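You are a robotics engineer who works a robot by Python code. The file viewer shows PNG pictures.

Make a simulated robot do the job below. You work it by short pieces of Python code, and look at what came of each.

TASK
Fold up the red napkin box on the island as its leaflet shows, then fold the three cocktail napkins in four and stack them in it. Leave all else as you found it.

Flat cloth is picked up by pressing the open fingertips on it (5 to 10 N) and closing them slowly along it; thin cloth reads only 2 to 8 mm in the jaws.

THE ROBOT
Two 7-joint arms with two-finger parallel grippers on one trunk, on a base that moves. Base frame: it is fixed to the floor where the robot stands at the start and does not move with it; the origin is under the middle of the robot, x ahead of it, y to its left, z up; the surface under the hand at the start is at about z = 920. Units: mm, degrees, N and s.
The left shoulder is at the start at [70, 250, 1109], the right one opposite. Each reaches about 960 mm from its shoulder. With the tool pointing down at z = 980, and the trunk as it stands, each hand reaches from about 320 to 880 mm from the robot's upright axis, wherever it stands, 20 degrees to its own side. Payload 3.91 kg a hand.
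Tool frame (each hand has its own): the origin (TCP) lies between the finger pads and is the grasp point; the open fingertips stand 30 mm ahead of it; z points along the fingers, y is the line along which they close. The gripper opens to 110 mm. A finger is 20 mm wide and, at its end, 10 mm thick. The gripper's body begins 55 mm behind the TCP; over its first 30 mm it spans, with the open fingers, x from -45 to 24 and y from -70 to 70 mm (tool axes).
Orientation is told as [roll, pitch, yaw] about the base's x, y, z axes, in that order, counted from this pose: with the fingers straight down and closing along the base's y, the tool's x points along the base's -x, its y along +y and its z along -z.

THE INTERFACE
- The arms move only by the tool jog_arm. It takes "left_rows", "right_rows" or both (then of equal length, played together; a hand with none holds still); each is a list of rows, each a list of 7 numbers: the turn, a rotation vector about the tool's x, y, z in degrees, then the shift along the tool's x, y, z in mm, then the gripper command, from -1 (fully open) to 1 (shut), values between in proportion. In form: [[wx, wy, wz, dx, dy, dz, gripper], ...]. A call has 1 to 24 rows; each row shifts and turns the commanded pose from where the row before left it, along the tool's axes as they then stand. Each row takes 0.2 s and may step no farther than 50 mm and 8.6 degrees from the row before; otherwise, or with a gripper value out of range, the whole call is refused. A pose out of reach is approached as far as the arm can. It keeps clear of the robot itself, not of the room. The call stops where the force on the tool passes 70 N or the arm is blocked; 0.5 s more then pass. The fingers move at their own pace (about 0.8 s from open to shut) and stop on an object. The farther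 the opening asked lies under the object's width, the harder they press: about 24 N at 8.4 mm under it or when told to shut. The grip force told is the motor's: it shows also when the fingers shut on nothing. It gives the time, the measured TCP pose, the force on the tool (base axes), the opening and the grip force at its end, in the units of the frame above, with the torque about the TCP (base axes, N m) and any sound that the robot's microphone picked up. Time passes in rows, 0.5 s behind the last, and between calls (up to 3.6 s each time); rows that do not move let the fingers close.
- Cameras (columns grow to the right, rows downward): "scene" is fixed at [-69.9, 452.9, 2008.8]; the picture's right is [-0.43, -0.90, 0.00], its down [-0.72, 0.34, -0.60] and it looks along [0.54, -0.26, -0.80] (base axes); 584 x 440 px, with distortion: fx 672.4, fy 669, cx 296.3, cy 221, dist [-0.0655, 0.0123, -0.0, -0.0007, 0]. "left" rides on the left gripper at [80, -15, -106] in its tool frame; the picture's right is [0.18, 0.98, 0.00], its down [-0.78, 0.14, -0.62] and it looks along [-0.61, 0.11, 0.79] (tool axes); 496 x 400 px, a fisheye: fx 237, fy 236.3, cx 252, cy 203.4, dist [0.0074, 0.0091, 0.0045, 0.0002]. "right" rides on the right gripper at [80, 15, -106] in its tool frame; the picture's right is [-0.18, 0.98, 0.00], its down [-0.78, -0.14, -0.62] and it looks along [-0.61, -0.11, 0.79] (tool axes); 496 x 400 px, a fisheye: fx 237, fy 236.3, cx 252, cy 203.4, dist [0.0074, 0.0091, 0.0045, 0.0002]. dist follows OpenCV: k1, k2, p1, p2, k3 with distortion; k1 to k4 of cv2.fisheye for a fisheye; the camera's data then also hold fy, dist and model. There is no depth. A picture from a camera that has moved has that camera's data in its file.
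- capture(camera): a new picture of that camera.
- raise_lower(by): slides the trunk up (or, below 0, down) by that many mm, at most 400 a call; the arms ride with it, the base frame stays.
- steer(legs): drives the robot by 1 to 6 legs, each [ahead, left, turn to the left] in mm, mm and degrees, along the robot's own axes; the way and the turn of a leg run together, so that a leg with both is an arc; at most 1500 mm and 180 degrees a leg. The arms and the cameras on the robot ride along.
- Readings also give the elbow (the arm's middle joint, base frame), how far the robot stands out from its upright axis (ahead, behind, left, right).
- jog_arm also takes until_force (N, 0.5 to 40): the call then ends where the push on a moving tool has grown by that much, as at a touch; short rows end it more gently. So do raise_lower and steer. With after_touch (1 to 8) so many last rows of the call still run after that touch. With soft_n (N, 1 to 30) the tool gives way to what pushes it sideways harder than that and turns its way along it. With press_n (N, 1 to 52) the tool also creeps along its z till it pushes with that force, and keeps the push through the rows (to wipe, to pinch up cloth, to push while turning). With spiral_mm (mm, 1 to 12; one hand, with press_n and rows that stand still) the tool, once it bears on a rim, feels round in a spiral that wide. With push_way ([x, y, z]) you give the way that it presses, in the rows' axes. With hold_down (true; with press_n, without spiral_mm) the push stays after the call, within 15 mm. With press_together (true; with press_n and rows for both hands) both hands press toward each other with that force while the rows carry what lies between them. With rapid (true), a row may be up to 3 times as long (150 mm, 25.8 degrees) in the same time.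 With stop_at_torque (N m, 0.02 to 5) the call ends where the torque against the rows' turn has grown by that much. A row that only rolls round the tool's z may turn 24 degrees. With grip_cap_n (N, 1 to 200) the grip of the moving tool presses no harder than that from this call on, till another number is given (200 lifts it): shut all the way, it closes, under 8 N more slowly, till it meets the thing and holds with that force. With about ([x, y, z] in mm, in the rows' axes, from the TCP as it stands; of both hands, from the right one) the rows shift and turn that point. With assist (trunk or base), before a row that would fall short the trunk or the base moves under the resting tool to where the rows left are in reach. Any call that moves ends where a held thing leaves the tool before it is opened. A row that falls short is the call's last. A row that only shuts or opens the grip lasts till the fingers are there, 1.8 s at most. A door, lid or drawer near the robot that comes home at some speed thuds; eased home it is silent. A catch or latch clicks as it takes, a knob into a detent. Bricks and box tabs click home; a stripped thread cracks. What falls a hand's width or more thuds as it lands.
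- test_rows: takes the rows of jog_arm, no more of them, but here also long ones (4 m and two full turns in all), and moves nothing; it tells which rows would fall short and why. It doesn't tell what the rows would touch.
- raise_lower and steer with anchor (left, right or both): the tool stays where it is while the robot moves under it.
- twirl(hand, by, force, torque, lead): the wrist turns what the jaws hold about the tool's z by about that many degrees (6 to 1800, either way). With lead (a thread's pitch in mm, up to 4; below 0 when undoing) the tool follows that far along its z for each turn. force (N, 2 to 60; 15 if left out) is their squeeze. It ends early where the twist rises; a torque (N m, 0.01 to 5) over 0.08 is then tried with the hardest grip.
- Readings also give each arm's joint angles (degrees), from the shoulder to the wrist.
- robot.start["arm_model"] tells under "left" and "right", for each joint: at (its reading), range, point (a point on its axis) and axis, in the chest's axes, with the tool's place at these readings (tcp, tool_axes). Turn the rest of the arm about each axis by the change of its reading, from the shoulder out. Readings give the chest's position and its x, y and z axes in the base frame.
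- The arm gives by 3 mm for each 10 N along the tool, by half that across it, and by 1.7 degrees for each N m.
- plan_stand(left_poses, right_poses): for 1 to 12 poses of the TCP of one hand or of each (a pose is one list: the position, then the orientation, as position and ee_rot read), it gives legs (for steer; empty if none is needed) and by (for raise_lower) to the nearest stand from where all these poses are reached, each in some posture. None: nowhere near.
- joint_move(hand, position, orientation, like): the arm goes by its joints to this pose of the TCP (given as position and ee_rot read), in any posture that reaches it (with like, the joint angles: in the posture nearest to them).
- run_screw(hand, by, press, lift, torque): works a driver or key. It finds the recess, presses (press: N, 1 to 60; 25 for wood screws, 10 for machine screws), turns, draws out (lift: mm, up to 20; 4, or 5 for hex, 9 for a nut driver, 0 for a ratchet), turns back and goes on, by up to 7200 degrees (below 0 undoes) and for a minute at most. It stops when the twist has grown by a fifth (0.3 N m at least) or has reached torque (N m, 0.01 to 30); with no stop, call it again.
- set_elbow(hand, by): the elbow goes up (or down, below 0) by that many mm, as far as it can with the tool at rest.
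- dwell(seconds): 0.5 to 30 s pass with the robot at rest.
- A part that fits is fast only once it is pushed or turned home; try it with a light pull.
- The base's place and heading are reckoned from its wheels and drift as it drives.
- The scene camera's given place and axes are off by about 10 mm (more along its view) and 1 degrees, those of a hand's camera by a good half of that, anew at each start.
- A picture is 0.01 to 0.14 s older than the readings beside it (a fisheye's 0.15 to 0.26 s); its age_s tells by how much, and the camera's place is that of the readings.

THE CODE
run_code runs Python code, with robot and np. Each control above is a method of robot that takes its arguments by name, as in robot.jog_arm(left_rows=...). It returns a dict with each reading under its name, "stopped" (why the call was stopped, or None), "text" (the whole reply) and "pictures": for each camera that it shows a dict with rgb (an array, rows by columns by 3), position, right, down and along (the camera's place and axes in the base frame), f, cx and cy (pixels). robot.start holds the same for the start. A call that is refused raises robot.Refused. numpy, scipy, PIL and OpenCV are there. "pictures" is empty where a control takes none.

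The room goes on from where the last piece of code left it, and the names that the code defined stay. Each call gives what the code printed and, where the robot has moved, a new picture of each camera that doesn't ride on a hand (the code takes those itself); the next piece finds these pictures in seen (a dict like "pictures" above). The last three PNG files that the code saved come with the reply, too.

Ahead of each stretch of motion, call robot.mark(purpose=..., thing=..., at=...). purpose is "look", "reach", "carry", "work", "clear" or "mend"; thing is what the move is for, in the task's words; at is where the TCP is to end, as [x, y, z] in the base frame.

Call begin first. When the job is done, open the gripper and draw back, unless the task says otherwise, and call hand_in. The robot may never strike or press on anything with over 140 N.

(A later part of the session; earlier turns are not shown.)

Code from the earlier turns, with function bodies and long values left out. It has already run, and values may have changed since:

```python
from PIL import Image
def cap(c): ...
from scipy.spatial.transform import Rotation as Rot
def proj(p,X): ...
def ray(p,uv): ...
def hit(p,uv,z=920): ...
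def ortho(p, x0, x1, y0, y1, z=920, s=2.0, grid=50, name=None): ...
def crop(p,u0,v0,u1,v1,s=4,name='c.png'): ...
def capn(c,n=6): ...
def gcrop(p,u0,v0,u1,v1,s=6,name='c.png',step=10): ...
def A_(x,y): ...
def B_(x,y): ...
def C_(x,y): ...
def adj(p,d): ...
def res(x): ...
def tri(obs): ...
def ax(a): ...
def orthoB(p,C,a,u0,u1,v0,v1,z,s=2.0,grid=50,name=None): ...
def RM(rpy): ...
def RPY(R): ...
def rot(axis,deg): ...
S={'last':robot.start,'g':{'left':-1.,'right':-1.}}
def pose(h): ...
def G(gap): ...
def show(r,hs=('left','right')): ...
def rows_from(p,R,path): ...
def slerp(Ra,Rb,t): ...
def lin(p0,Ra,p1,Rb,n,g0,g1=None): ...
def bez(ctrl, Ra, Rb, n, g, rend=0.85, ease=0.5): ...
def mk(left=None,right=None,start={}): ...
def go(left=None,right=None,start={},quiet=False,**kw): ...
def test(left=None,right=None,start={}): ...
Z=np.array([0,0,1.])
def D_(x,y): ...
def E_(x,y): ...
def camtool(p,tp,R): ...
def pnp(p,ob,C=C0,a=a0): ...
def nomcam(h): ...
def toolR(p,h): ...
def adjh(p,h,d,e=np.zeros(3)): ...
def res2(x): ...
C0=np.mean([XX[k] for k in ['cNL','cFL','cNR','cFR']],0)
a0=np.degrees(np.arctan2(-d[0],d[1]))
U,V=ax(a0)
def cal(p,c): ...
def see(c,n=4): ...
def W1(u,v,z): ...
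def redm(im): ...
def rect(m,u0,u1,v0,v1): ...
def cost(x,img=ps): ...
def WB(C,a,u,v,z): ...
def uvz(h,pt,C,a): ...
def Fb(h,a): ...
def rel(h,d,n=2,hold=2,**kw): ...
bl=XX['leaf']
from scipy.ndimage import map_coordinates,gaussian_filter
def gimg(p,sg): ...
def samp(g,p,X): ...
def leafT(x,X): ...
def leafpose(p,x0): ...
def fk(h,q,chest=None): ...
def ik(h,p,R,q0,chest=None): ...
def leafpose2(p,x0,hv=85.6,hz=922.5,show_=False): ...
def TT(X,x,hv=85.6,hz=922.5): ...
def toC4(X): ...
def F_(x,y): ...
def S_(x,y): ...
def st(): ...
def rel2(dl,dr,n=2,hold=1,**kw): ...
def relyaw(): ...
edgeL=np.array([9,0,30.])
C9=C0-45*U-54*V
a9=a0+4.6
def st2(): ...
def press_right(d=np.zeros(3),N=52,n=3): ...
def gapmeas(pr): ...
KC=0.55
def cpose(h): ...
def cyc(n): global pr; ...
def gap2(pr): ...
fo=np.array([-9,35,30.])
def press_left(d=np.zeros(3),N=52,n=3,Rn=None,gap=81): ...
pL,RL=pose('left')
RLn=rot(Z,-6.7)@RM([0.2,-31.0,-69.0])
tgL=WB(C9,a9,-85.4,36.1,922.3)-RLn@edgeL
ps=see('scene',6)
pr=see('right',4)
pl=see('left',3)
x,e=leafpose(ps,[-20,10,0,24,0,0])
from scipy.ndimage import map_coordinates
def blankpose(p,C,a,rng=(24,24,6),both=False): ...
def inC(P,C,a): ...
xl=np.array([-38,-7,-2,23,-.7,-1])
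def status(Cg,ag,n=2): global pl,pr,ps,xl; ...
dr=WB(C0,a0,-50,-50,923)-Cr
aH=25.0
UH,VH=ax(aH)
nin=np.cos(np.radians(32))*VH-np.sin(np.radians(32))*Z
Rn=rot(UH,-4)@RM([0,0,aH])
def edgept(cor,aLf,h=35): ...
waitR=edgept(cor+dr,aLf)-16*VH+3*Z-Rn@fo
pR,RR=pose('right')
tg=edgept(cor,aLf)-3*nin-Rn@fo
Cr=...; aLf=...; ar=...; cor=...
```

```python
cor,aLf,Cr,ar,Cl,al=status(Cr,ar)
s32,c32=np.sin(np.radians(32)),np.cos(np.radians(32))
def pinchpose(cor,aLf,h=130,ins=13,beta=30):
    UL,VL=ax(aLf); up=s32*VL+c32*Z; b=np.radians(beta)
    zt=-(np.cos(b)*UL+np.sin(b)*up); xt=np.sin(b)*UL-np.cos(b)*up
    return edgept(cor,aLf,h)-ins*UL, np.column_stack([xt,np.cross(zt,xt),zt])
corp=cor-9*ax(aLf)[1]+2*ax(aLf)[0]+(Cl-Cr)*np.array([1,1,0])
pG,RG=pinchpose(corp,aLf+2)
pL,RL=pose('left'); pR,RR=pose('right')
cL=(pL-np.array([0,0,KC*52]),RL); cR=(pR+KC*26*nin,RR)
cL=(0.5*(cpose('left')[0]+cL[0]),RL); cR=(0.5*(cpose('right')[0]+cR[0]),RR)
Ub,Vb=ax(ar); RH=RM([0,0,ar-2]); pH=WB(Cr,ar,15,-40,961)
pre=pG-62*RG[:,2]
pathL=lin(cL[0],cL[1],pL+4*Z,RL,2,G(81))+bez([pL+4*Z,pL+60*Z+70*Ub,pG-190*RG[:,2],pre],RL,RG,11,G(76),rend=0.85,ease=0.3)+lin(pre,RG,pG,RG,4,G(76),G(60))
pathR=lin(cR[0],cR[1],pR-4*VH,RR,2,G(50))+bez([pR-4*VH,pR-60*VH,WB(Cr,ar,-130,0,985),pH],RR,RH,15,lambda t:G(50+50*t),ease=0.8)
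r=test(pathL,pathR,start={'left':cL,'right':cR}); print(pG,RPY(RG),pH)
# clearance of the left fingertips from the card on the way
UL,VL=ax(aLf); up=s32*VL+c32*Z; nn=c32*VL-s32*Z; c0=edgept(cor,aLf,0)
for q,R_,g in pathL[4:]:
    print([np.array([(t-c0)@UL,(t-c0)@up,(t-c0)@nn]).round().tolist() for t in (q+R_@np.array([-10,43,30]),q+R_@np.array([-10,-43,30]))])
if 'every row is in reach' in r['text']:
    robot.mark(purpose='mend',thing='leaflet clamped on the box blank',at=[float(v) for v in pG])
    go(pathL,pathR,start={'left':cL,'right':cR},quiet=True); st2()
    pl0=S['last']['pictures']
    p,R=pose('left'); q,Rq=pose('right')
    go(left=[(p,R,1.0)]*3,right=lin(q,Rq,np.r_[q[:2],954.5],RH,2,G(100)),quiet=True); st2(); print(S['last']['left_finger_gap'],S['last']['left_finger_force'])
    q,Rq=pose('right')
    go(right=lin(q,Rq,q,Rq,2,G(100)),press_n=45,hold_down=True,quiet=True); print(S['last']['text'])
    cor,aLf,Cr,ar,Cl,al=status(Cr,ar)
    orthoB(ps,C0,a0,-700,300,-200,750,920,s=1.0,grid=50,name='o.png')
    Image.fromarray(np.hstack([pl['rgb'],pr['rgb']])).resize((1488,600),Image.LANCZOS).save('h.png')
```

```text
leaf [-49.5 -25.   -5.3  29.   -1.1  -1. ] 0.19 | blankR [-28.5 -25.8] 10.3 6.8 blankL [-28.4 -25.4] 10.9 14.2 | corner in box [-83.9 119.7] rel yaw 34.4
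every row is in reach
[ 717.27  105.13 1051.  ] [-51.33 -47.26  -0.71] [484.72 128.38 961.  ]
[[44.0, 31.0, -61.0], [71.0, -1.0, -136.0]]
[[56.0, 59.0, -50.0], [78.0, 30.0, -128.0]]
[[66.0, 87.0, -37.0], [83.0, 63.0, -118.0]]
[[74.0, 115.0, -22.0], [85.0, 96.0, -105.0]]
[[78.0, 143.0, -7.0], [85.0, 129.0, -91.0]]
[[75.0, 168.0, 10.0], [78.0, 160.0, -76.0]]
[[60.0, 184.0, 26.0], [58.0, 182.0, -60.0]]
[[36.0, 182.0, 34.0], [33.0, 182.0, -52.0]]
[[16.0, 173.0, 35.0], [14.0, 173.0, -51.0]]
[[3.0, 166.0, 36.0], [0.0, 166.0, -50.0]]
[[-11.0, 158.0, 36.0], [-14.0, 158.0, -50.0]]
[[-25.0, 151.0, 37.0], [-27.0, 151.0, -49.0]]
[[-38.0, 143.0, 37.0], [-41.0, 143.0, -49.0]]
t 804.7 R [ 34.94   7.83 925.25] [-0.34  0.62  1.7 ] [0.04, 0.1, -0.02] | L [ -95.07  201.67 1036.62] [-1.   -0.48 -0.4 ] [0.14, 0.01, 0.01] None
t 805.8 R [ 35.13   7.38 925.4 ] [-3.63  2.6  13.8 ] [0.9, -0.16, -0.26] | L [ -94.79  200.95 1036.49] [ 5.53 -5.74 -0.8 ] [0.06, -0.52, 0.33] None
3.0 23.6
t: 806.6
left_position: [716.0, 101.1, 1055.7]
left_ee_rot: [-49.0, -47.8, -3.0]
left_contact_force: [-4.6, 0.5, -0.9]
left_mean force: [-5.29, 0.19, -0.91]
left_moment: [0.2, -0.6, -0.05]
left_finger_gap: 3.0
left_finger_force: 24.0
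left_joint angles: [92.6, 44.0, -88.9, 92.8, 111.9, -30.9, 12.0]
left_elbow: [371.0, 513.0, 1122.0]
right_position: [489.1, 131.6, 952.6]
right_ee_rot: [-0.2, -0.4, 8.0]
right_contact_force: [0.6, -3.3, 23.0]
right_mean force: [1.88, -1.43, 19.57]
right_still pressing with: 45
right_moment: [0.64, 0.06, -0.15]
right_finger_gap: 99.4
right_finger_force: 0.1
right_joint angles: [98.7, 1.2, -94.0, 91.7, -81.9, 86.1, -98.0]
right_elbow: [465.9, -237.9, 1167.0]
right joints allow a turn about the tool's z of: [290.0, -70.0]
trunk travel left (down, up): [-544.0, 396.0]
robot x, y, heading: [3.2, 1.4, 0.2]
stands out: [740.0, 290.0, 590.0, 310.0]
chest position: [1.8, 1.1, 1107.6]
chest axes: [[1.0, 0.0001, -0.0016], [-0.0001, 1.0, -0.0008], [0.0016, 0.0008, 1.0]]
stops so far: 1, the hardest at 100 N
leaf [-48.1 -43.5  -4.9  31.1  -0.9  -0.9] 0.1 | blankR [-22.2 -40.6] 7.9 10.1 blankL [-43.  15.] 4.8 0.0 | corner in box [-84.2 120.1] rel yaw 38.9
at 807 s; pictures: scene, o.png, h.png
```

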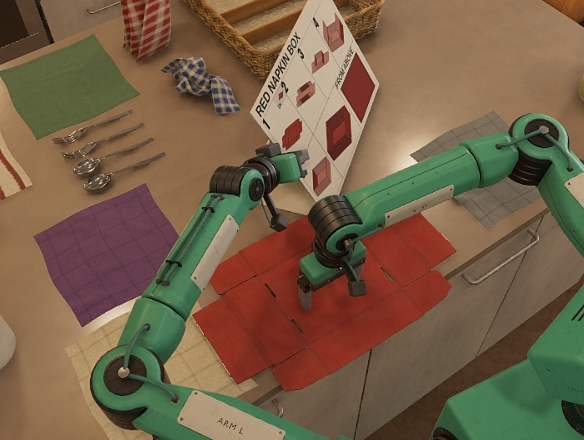

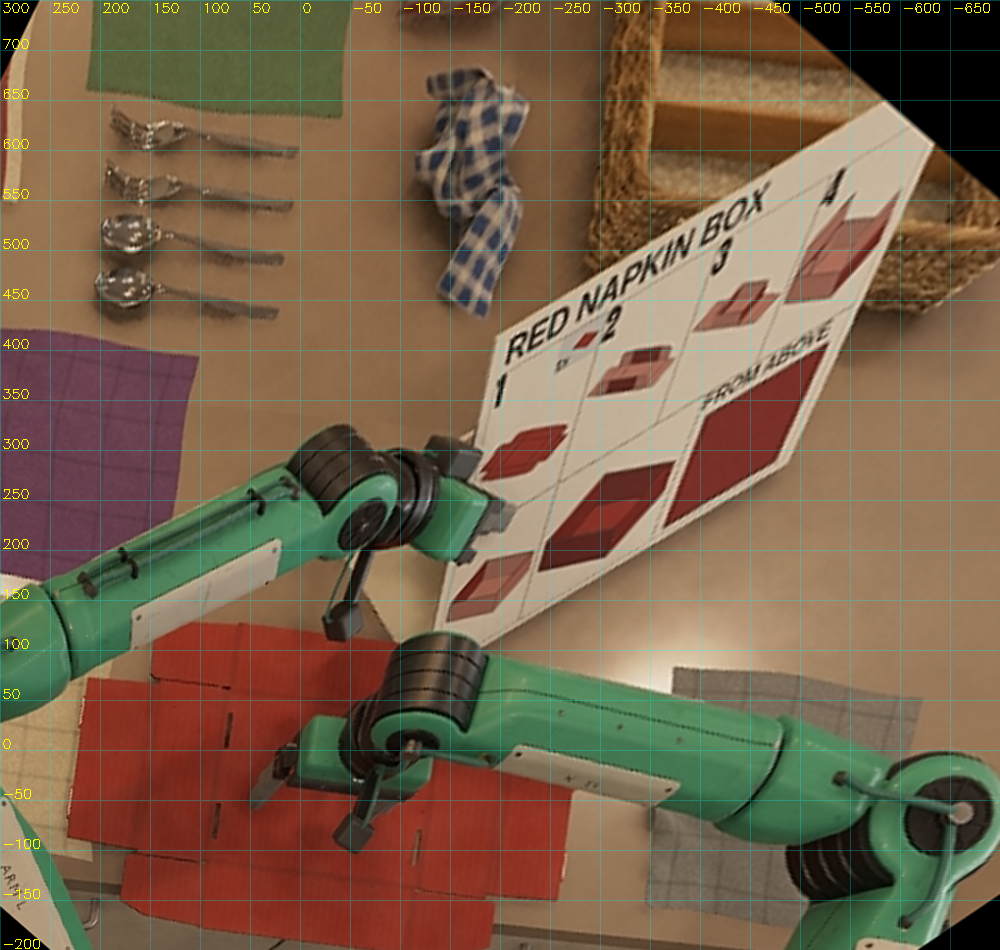

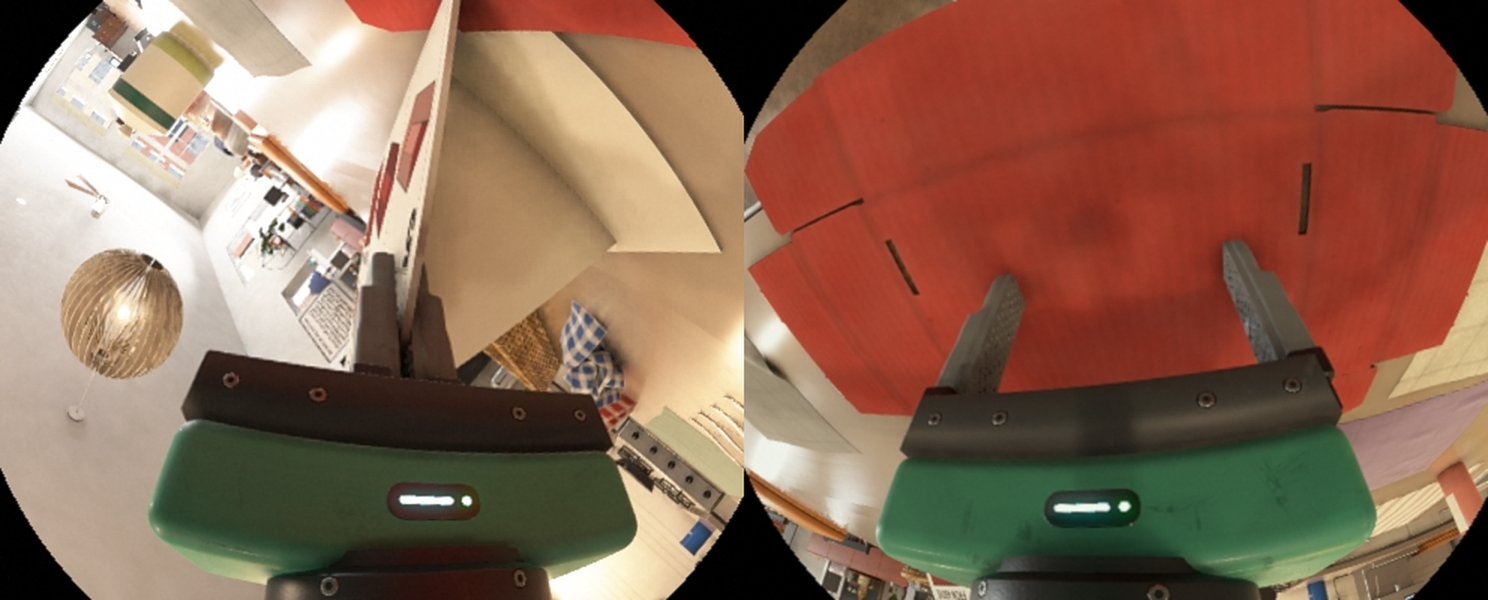

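```python
pL0,RL0=pose('left'); aL0=aLf
def yawof(R): d=R@RL0.T; return aL0+np.degrees(np.arctan2(d[1,0]-d[0,1],d[0,0]+d[1,1]))
def wrench(h):
    r=S['last']; return np.array(r.get(h+'_mean force',r[h+'_contact_force']),float),np.array(r[h+'_moment'],float)
def hold_r(d=np.zeros(3),N=50,n=2,da=0):
    q,Rq=pose('right'); go(right=lin(q,Rq,q+d,rot(Z,da+1e-9)@Rq,n,G(100)),press_n=N,hold_down=True,quiet=True)
piv_b=np.array([-120.,146.])
def turnstep(Fd,Md,ff,Fz=6,gain=0.8):
    global Cr,ar
    p,R=pose('left'); F,Mo=wrench('left'); H=pose('right')[0]
    d=p-H; d[2]=0; d/=np.linalg.norm(d)
    Ft=-(Fd*d-Fz*Z); Mt=np.array([0,0,-Md])     # wanted on the tool
    pv=WB(Cr,ar,*piv_b,p[2])
    dp=gain*KC*(F-Ft)+(rot(Z,ff+1e-9)@(p-pv)+pv-p)
    dr=gain*1.7*(Mo-Mt)*np.array([.4,.4,1])+np.array([0,0,ff])
    if np.linalg.norm(dp)>10: dp*=10/np.linalg.norm(dp)
    Rn_=Rot.from_rotvec(np.radians(np.clip(dr,-3.5,3.5))).as_matrix()@R
    go(left=lin(p,R,p+dp,Rn_,6,1.0)+[(p+dp,Rn_,1.0)]*3,quiet=True)
    Cr,ar,sc=blankpose(see('right',1),Cr,ar,rng=(8,8,2),both=True)
    p,R=pose('left'); F,Mo=wrench('left'); Fr,Mr=wrench('right'); pv=WB(Cr,ar,*piv_b,p[2])
    tau=np.cross(p-pv,-F)[2]/1000-Mo[2]
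    print(S['last']['t'],'leaf %.1f blank'%yawof(R),inC(Cr,C0,a0).round(1),'%.1f rel %.1f'%(ar,yawof(R)-ar),'P',inC(p,Cr,ar).round(1),'F',F.round(),'M',Mo,'tau %.2f'%tau,'gap',S['last']['left_finger_gap'],'| R',Fr.round(),Mr[2],S['last']['stopped'],flush=True)
    return yawof(R)
robot.mark(purpose='mend',thing='leaflet clamped on the box blank',at=[float(v) for v in pL0])
d=pL0-pose('right')[0]; d[2]=0; d/=np.linalg.norm(d)
hold_r(-14*d,N=50,n=4)
prev=yawof(pose('left')[1]); ff=0
for i in range(8):
    y=turnstep(24,-1.0,ff); ff=float(np.clip(0.7*(y-prev),-2,0)) if i>0 else 0; prev=y
    if S['last']['stopped']: break
cor,aLf,Cr,ar,Cl,al=status(Cr,ar)
orthoB(ps,C0,a0,-700,300,-200,750,920,s=1.0,grid=50,name='o.png');
```

```text
809.9 leaf 46.2 blank [-21.3 -44.4] 8.7 rel 37.5 P [-53.3 203.8] F [-20.   4.   0.] M [ 0.33 -0.48  0.54] tau -2.18 gap 2.9 | R [10. -7. 49.] -0.06 None
812.3 leaf 45.4 blank [-20.9 -44.6] 8.8 rel 36.6 P [-54.8 204.7] F [-22.   4.   4.] M [ 0.25 -0.34  0.17] tau -1.97 gap 2.9 | R [10. -5. 50.] 0.03 None
814.4 leaf 44.4 blank [-21. -45.] 8.9 rel 35.5 P [-55.3 206.2] F [-23.   3.   5.] M [ 0.31 -0.25  0.51] tau -2.33 gap 2.9 | R [10. -4. 49.] 0.11 None
816.6 leaf 43.1 blank [-20.7 -44.9] 9.0 rel 34.0 P [-56.9 206.9] F [-22.   2.   4.] M [-0.02 -0.24 -0.15] tau -1.56 gap 3.0 | R [ 9. -4. 49.] 0.05 None
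818.8 leaf 41.5 blank [-20.6 -44.8] 8.9 rel 32.6 P [-58.4 208.4] F [-22.   1.   5.] M [ 0.04 -0.38  1.07] tau -2.69 gap 3.0 | R [ 7. -6. 51.] 0.0 None
821.3 leaf 40.1 blank [-20.6 -43.8] 8.8 rel 31.3 P [-60.4 209.5] F [-23.   1.   5.] M [ 0.63 -0.32  1.22] tau -2.85 gap 3.0 | R [ 5. -6. 50.] -0.28 None
823.9 leaf 38.6 blank [-21.2 -42.5] 8.3 rel 30.3 P [-61.1 210.4] F [-17.   2.   7.] M [-0.37 -0.82  0.58] tau -1.83 gap 3.0 | R [ 3. -7. 49.] -0.43 None
826.1 leaf 37.7 blank [-21.4 -40.5] 8.0 rel 29.7 P [-62.  211.2] F [-24.   2.   6.] M [ 0.01 -0.7   1.62] tau -3.35 gap 3.0 | R [ 4. -6. 51.] -0.42 None
leaf [-40.9 -39.4  -1.9  21.3  -0.8  -0.5] 0.08 | blankR [-21.8 -40.3] 8.0 9.4 blankL [-47. -21.] 14.3 0.0 | corner in box [-77.2 122.7] rel yaw 28.9
at 827 s; pictures: scene, o.png
```

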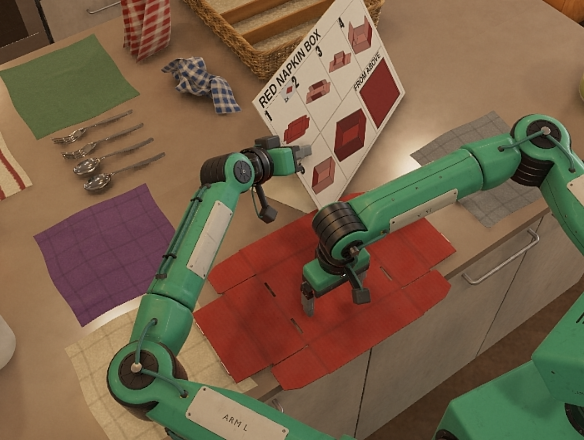

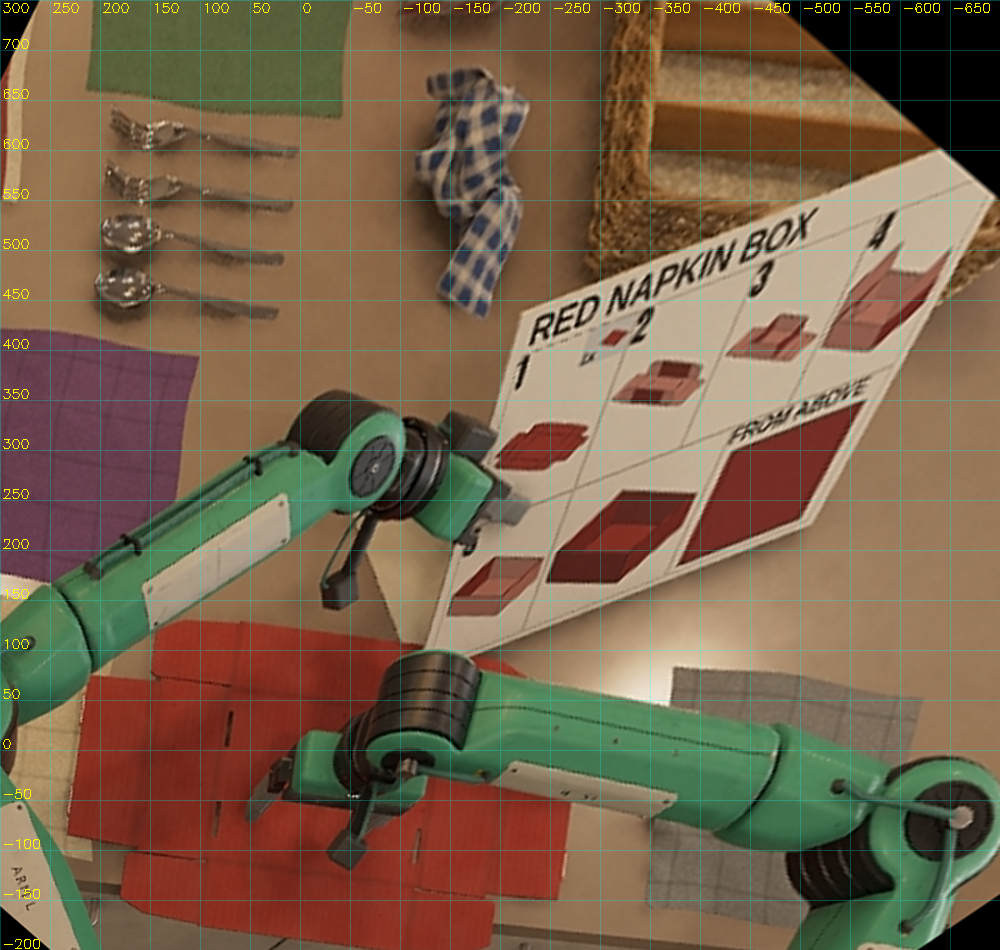

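```python
Mf=np.array([0.1,-0.5,0.9])
def turnstep(Fd,Md,ff,Fz=6,gain=0.7):
    global Cr,ar,Mf
    p,R=pose('left'); F,Mo=wrench('left'); H=pose('right')[0]
    d=p-H; d[2]=0; d/=np.linalg.norm(d)
    Ft=-(Fd*d-Fz*Z); Mt=np.array([0,0,-Md])
    pv=WB(Cr,ar,*piv_b,p[2])
    dp=gain*KC*(F-Ft)+(rot(Z,ff+1e-9)@(p-pv)+pv-p)
    dr=0.35*1.7*(Mo-Mt)*np.array([.3,.3,1])+np.array([0,0,ff])
    if np.linalg.norm(dp)>8: dp*=8/np.linalg.norm(dp)
    Rn_=Rot.from_rotvec(np.radians(np.clip(dr,-3,3))).as_matrix()@R
    go(left=lin(p,R,p+dp,Rn_,8,1.0)+[(p+dp,Rn_,1.0)]*3,quiet=True)
    Cr,ar,sc=blankpose(see('right',1),Cr,ar,rng=(8,8,2),both=True)
    p,R=pose('left'); F,Mo=wrench('left'); Fr,Mr=wrench('right')
    print(S['last']['t'],'leaf %.1f blank'%yawof(R),inC(Cr,C0,a0).round(1),'%.1f rel %.1f'%(ar,yawof(R)-ar),'P',inC(p,Cr,ar).round(1),'F',F.round(),'M',Mo,'gap',S['last']['left_finger_gap'],'| R',Fr.round(),Mr[2],S['last']['stopped'],flush=True)
    return yawof(R)
piv_b=np.array([-114.,145.])
d=pose('left')[0]-pose('right')[0]; d[2]=0; d/=np.linalg.norm(d)
hold_r(-4*d,N=52,n=2)
prev=yawof(pose('left')[1]); ff=-1.2
for i in range(12):
    y=turnstep(24,-0.8,ff); ff=float(np.clip(0.5*ff+0.45*(y-prev),-2,0)); prev=y
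    if S['last']['stopped'] or y-ar<13 or inC(Cr,C0,a0)[1]>-10 or np.linalg.norm(wrench('left')[0])<10: break
cor,aLf,Cr,ar,Cl,al=status(Cr,ar)
orthoB(ps,C0,a0,-700,300,-200,750,920,s=1.0,grid=50,name='o.png')
orthoB(pl,Cr,ar,-220,20,60,260,922,s=3.5,grid=20,name='o2.png');
```

```text
832.2 leaf 36.1 blank [-21.8 -38.5] 7.9 rel 28.2 P [-63. 212.] F [-22.   5.   4.] M [-0.56 -0.07  0.74] gap 3.0 | R [ 6. -8. 52.] -0.06 None
835.0 leaf 34.9 blank [-22.  -37.5] 7.6 rel 27.4 P [-63.7 212.9] F [-23.   1.   7.] M [-0.1  -0.16  0.45] gap 3.0 | R [ 6. -7. 52.] -0.25 None
837.6 leaf 33.7 blank [-22.5 -35.8] 7.2 rel 26.5 P [-64.7 213.5] F [-24.   1.   5.] M [-0.17 -0.37  1.01] gap 3.0 | R [ 6. -7. 55.] -0.28 None
841.1 leaf 32.8 blank [-21.6 -30.3] 6.5 rel 26.3 P [-65.5 214.9] F [-20.   3.   6.] M [-0.66 -0.39 -0.07] gap 2.9 | R [ 6. -7. 52.] -0.15 stopped in row 11 (right hand): the force on the tool passed its limit at 72 N (the readings are from after the stop); the commanded pose is now the measured one
leaf [-40.4 -29.2  -1.1  15.6  -0.6  -0.6] 0.07 | blankR [-22.  -28.9] 5.9 9.3 blankL [-39.1  16.8] 3.6 0.0 | corner in box [-72.1 124.2] rel yaw 25.4
at 842 s; hardest force stop 72 N; pictures: scene, o.png, o2.png
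```

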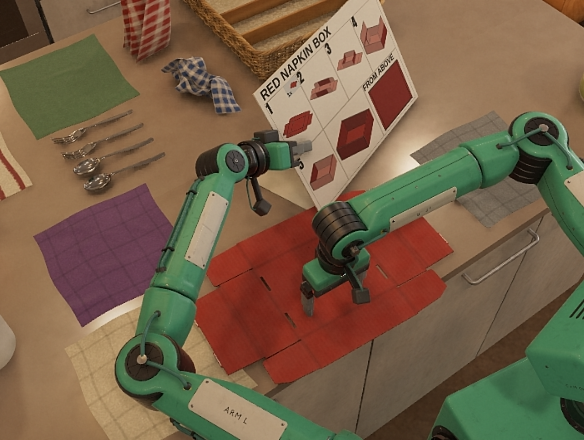

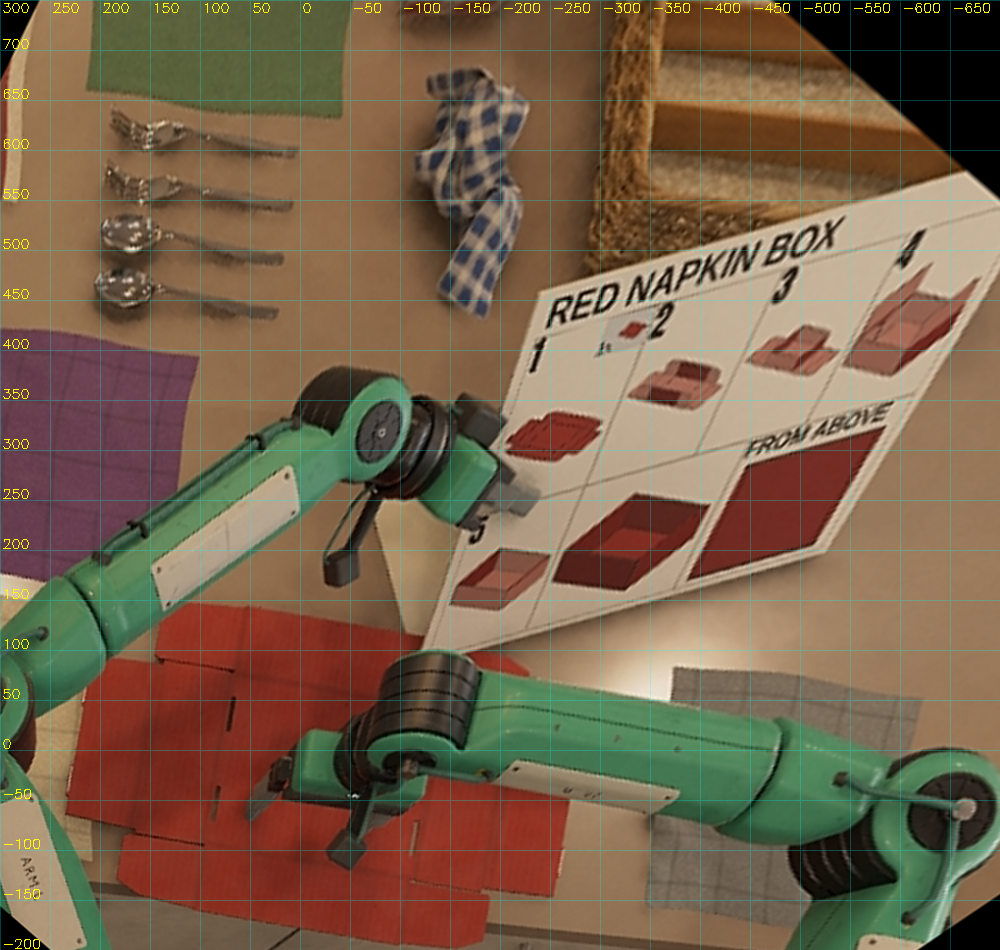

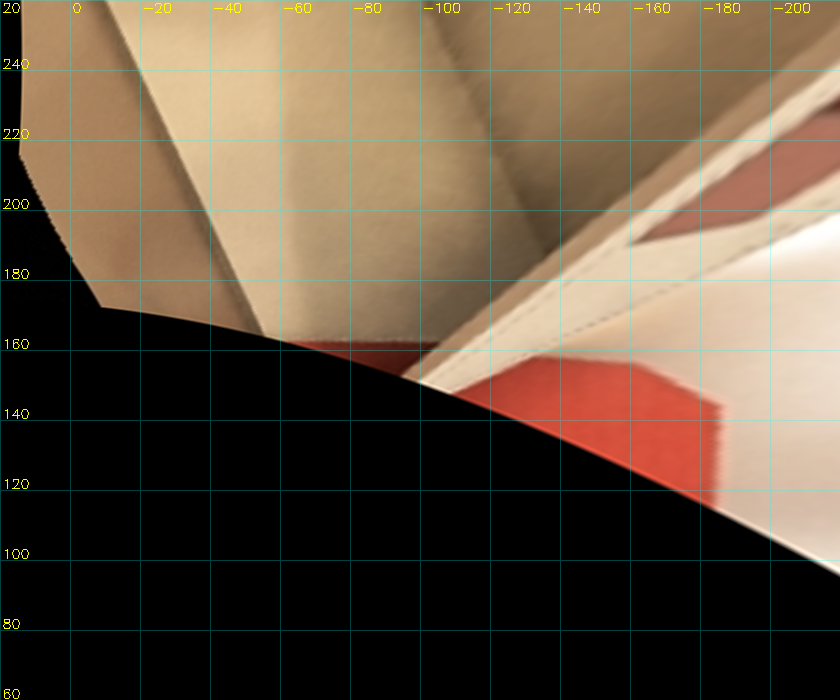

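```python
hold_r(-8*ax(ar)[1],N=44,n=3)
S['last']=robot.dwell(seconds=0.5)
cmdL=list(cpose('left')); print(pose('left')[0],cmdL[0],wrench('left'))
F_,M_=wrench('left'); p,R=pose('left'); cmdL=[p-KC*F_,R]; Rbase=R.copy(); ybase=yawof(R); zbase=p[2]
piv_b=np.array([-116.,143.])
def turn2(Fd,lead,ff,Fz=9,n=10):
    global Cr,ar,cmdL
    p,R=pose('left'); H=pose('right')[0]; F,Mo=wrench('left')
    d=p-H; d[2]=0; L=np.linalg.norm(d); d/=L
    d=rot(Z,np.degrees(np.arcsin(np.clip(0.7*(lead/1.7)/(Fd*L/1000),-.5,.5)))+1e-9)@d
    pv=WB(Cr,ar,*piv_b,p[2])
    pc=0.5*(cmdL[0]+(p-KC*F))          # slow correction of the book-keeping by the force
    tg=rot(Z,ff+1e-9)@(p-pv)+pv+KC*(Fd*d-Fz*Z)
    Rt=rot(Z,yawof(R)-ybase+ff-lead+1e-9)@Rbase
    go(left=lin(pc,cmdL[1],tg,Rt,n,1.0)+[(tg,Rt,1.0)]*3,start={'left':(pc,cmdL[1])},quiet=True); cmdL=[tg,Rt]
    Cr,ar,sc=blankpose(see('right',1),Cr,ar,rng=(8,8,2),both=True)
    p,R=pose('left'); F,Mo=wrench('left'); Fr,Mr=wrench('right')
    print(S['last']['t'],'leaf %.1f blank'%yawof(R),inC(Cr,C0,a0).round(1),'%.1f rel %.1f'%(ar,yawof(R)-ar),'P',inC(p,Cr,ar).round(1),p[2],'F',F.round(),'M',Mo,'gap',S['last']['left_finger_gap'],'| R',inC(pose('right')[0],Cr,ar).round(),Fr.round(),Mr[2],S['last']['stopped'],flush=True)
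    return yawof(R)
Cr,ar,sc=blankpose(see('right',1),Cr,ar,rng=(12,12,4),both=True)
prev=yawof(pose('left')[1]); ff=-0.7
for i in range(10):
    y=turn2(22,2.8,ff); ff=float(np.clip(0.4*ff+0.35*(y-prev),-1.5,0)); prev=y
    if S['last']['stopped'] or y-ar<12 or inC(Cr,C0,a0)[1]>10 or np.linalg.norm(wrench('left')[0])<8 or S['last']['left_finger_gap']>7: break
cor,aLf,Cr,ar,Cl,al=status(Cr,ar)
orthoB(ps,C0,a0,-700,300,-200,750,920,s=1.0,grid=50,name='o.png')
orthoB(pl,Cr,ar,-220,20,60,260,922,s=3.5,grid=20,name='o2.png');
```

```text
[ 738.2   86.5 1053.5] [ 740.68   85.95 1051.52] (array([-4.76,  0.47,  3.65]), array([-0.18, -0.05,  0.21]))
850.1 leaf 30.9 blank [-14.8 -18.9] 1.3 rel 29.7 P [-54.5 212.9] 1055.5 F [-22.   2.  11.] M [0.33 0.12 1.04] gap 3.8 | R [ -2. -60.] [11. -1. 45.] -0.31 None
853.1 leaf 29.1 blank [-15.3 -15.4] 0.7 rel 28.3 P [-53.9 213.9] 1055.8 F [-19.   0.   8.] M [0.87 0.12 1.15] gap 4.5 | R [ -3. -64.] [11. -1. 45.] -0.4 None
856.2 leaf 27.2 blank [-15.8 -12.7] 0.2 rel 27.0 P [-54.2 214.7] 1055.8 F [-19.  -1.   9.] M [ 0.36 -0.21  1.48] gap 4.6 | R [ -4. -67.] [11.  1. 46.] -0.18 None
859.2 leaf 25.4 blank [-16.5 -10.4] -0.2 rel 25.6 P [-54.1 215.8] 1056.0 F [-19.  -1.  10.] M [ 0.47 -0.09  1.34] gap 4.8 | R [ -4. -68.] [12.  1. 44.] -0.25 None
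862.2 leaf 23.4 blank [-17.3  -8.3] -0.6 rel 24.0 P [-54.5 217.2] 1056.1 F [-20.   1.  11.] M [1.08 0.14 1.02] gap 5.0 | R [ -4. -70.] [12.  1. 44.] 0.12 None
865.3 leaf 21.4 blank [-19.4  -4.9] -1.5 rel 22.9 P [-52.7 218.6] 1056.6 F [-18.  -1.  10.] M [ 0.53 -0.11  1.29] gap 5.1 | R [ -5. -75.] [10.  1. 44.] -0.27 None
868.6 leaf 19.2 blank [-22.3  -0. ] -2.5 rel 21.7 P [-50.3 218.5] 1056.5 F [-14.  -5.   9.] M [ 0.08 -0.65  1.77] gap 5.3 | R [ -5. -80.] [ 8.  1. 44.] -0.3 None
871.5 leaf 16.8 blank [-24.9   4.2] -3.5 rel 20.3 P [-48.6 219.8] 1056.7 F [-16.  -3.  11.] M [ 0.63 -0.06  1.22] gap 5.8 | R [ -5. -85.] [10.  0. 44.] -0.2 None
874.8 leaf 15.2 blank [-29.3  13.6] -3.5 rel 18.7 P [-49.4 219.2] 1053.7 F [-16.  -3.  10.] M [ 0.93  0.49 -0.13] gap 3.0 | R [ -2. -91.] [12.  0. 48.] -0.02 stopped in row 13 (right hand): the force on the tool passed its limit at 116 N (the readings are from after the stop); the commanded pose is now the measured one
leaf [-46.7   7.1   8.6  -1.1   0.8  -1.3] 0.06 | blankR [-28.3  15.3] -4.5 3.4 blankL [-60.3   5.8] 6.4 0.1 | corner in box [-51.2 127.8] rel yaw 19.1
at 875 s; hardest force stop 116 N; pictures: scene, o.png, o2.png
```

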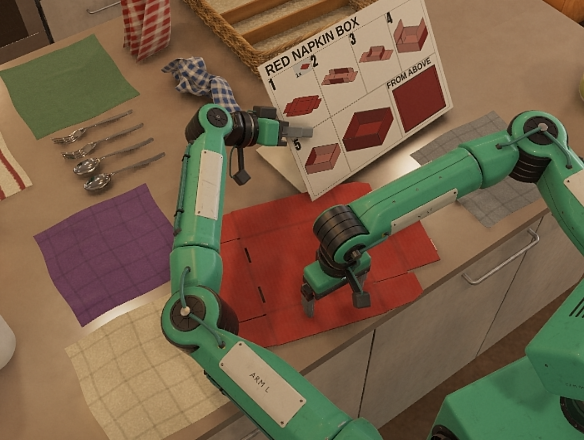

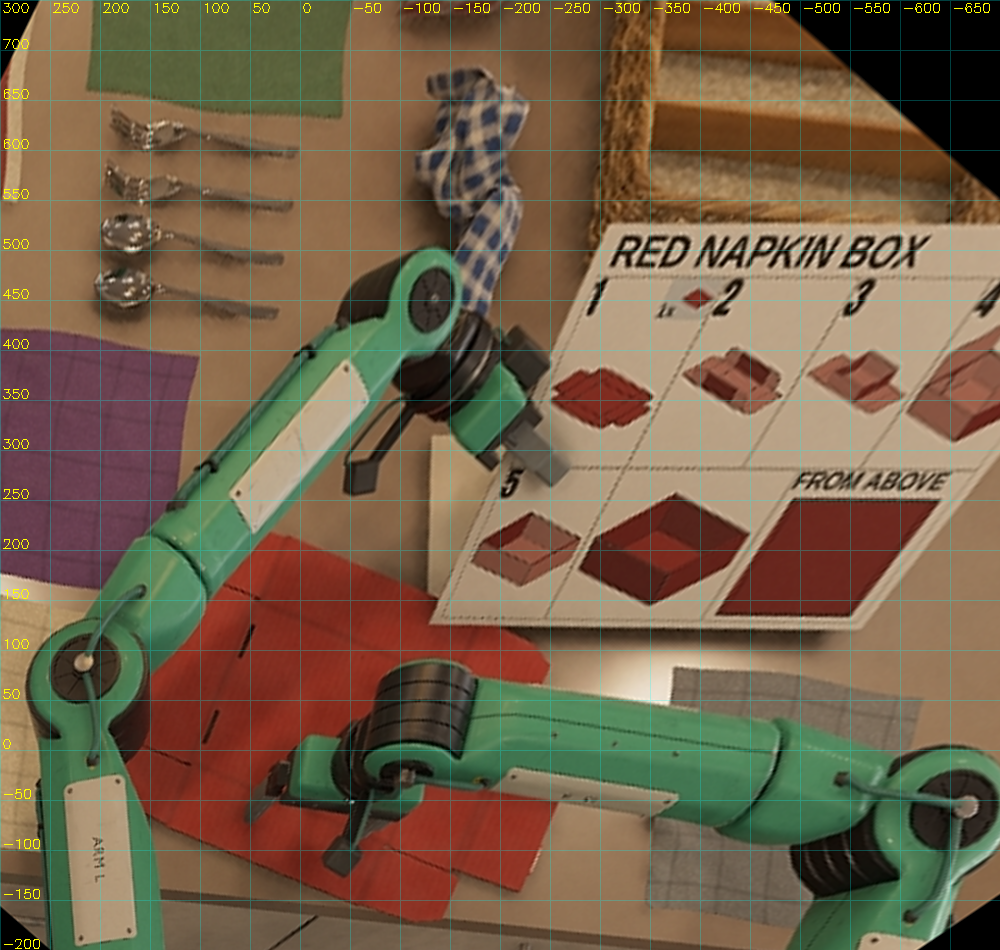

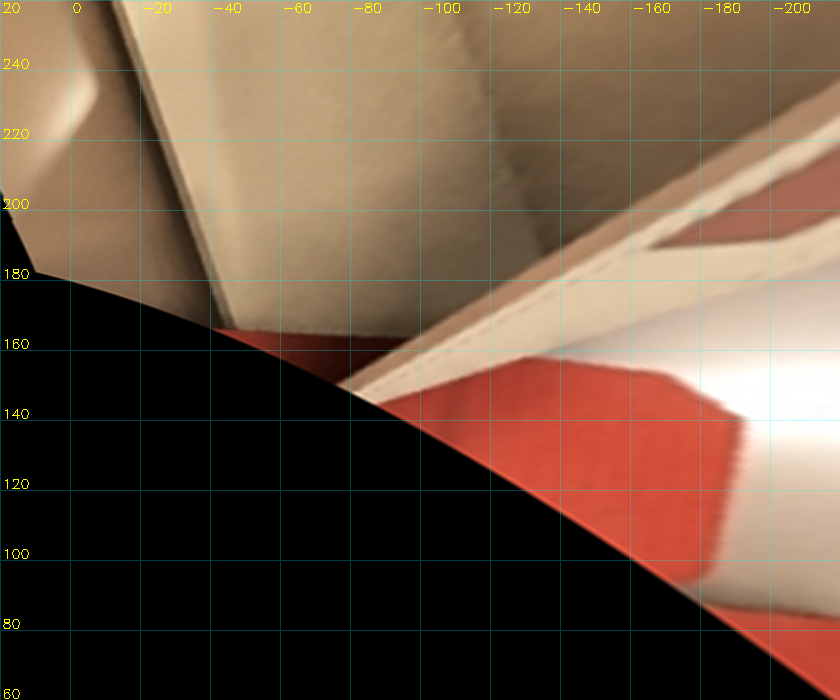

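```python
for i in range(3):
    S['last']=robot.dwell(seconds=0.5); r=S['last']; print(r['t'],r['left_position'],r['left_contact_force'],r['left_moment'],r['left_finger_gap'],'|',r['right_position'],r['right_contact_force'],r['right_moment'])
cor,aLf,Cr,ar,Cl,al=status(Cr,ar,3)
Image.fromarray(np.hstack([pl['rgb'],pr['rgb']])).resize((1736,700),Image.LANCZOS).save('h.png')
Image.fromarray(ps['rgb'][80:360,180:500]).resize((1280,1120),Image.LANCZOS).save('s.png')
orthoB(pl,Cr,ar,-220,20,60,260,922,s=3.5,grid=20,name='o2.png');
```

```text
879.4 [778.2, 67.9, 1055.3] [0.0, -2.6, -4.3] [0.14, 0.32, -0.02] 3.0 | [471.6, 132.5, 952.8] [0.4, -1.3, 5.6] [0.29, 0.07, -0.04]
880.0 [778.2, 68.0, 1055.4] [1.1, -2.8, -3.9] [-0.17, 0.23, -0.35] 2.9 | [471.5, 132.7, 953.1] [-0.8, -1.9, 5.3] [0.32, 0.21, 0.12]
880.5 [778.2, 68.0, 1055.1] [1.0, -2.5, -5.2] [-0.03, 0.34, -0.05] 3.0 | [471.5, 132.7, 952.9] [-0.1, -2.7, 7.4] [0.46, 0.14, 0.04]
leaf [-47.7   6.7   5.8  -0.8   0.8  -1.7] 0.06 | blankR [-14.2  34.3] -11.0 3.6 blankL [-57.1  35.1] -3.7 0.1 | corner in box [-58.5 122.2] rel yaw 25.9
at 881 s; pictures: scene, h.png, s.png, o2.png
```

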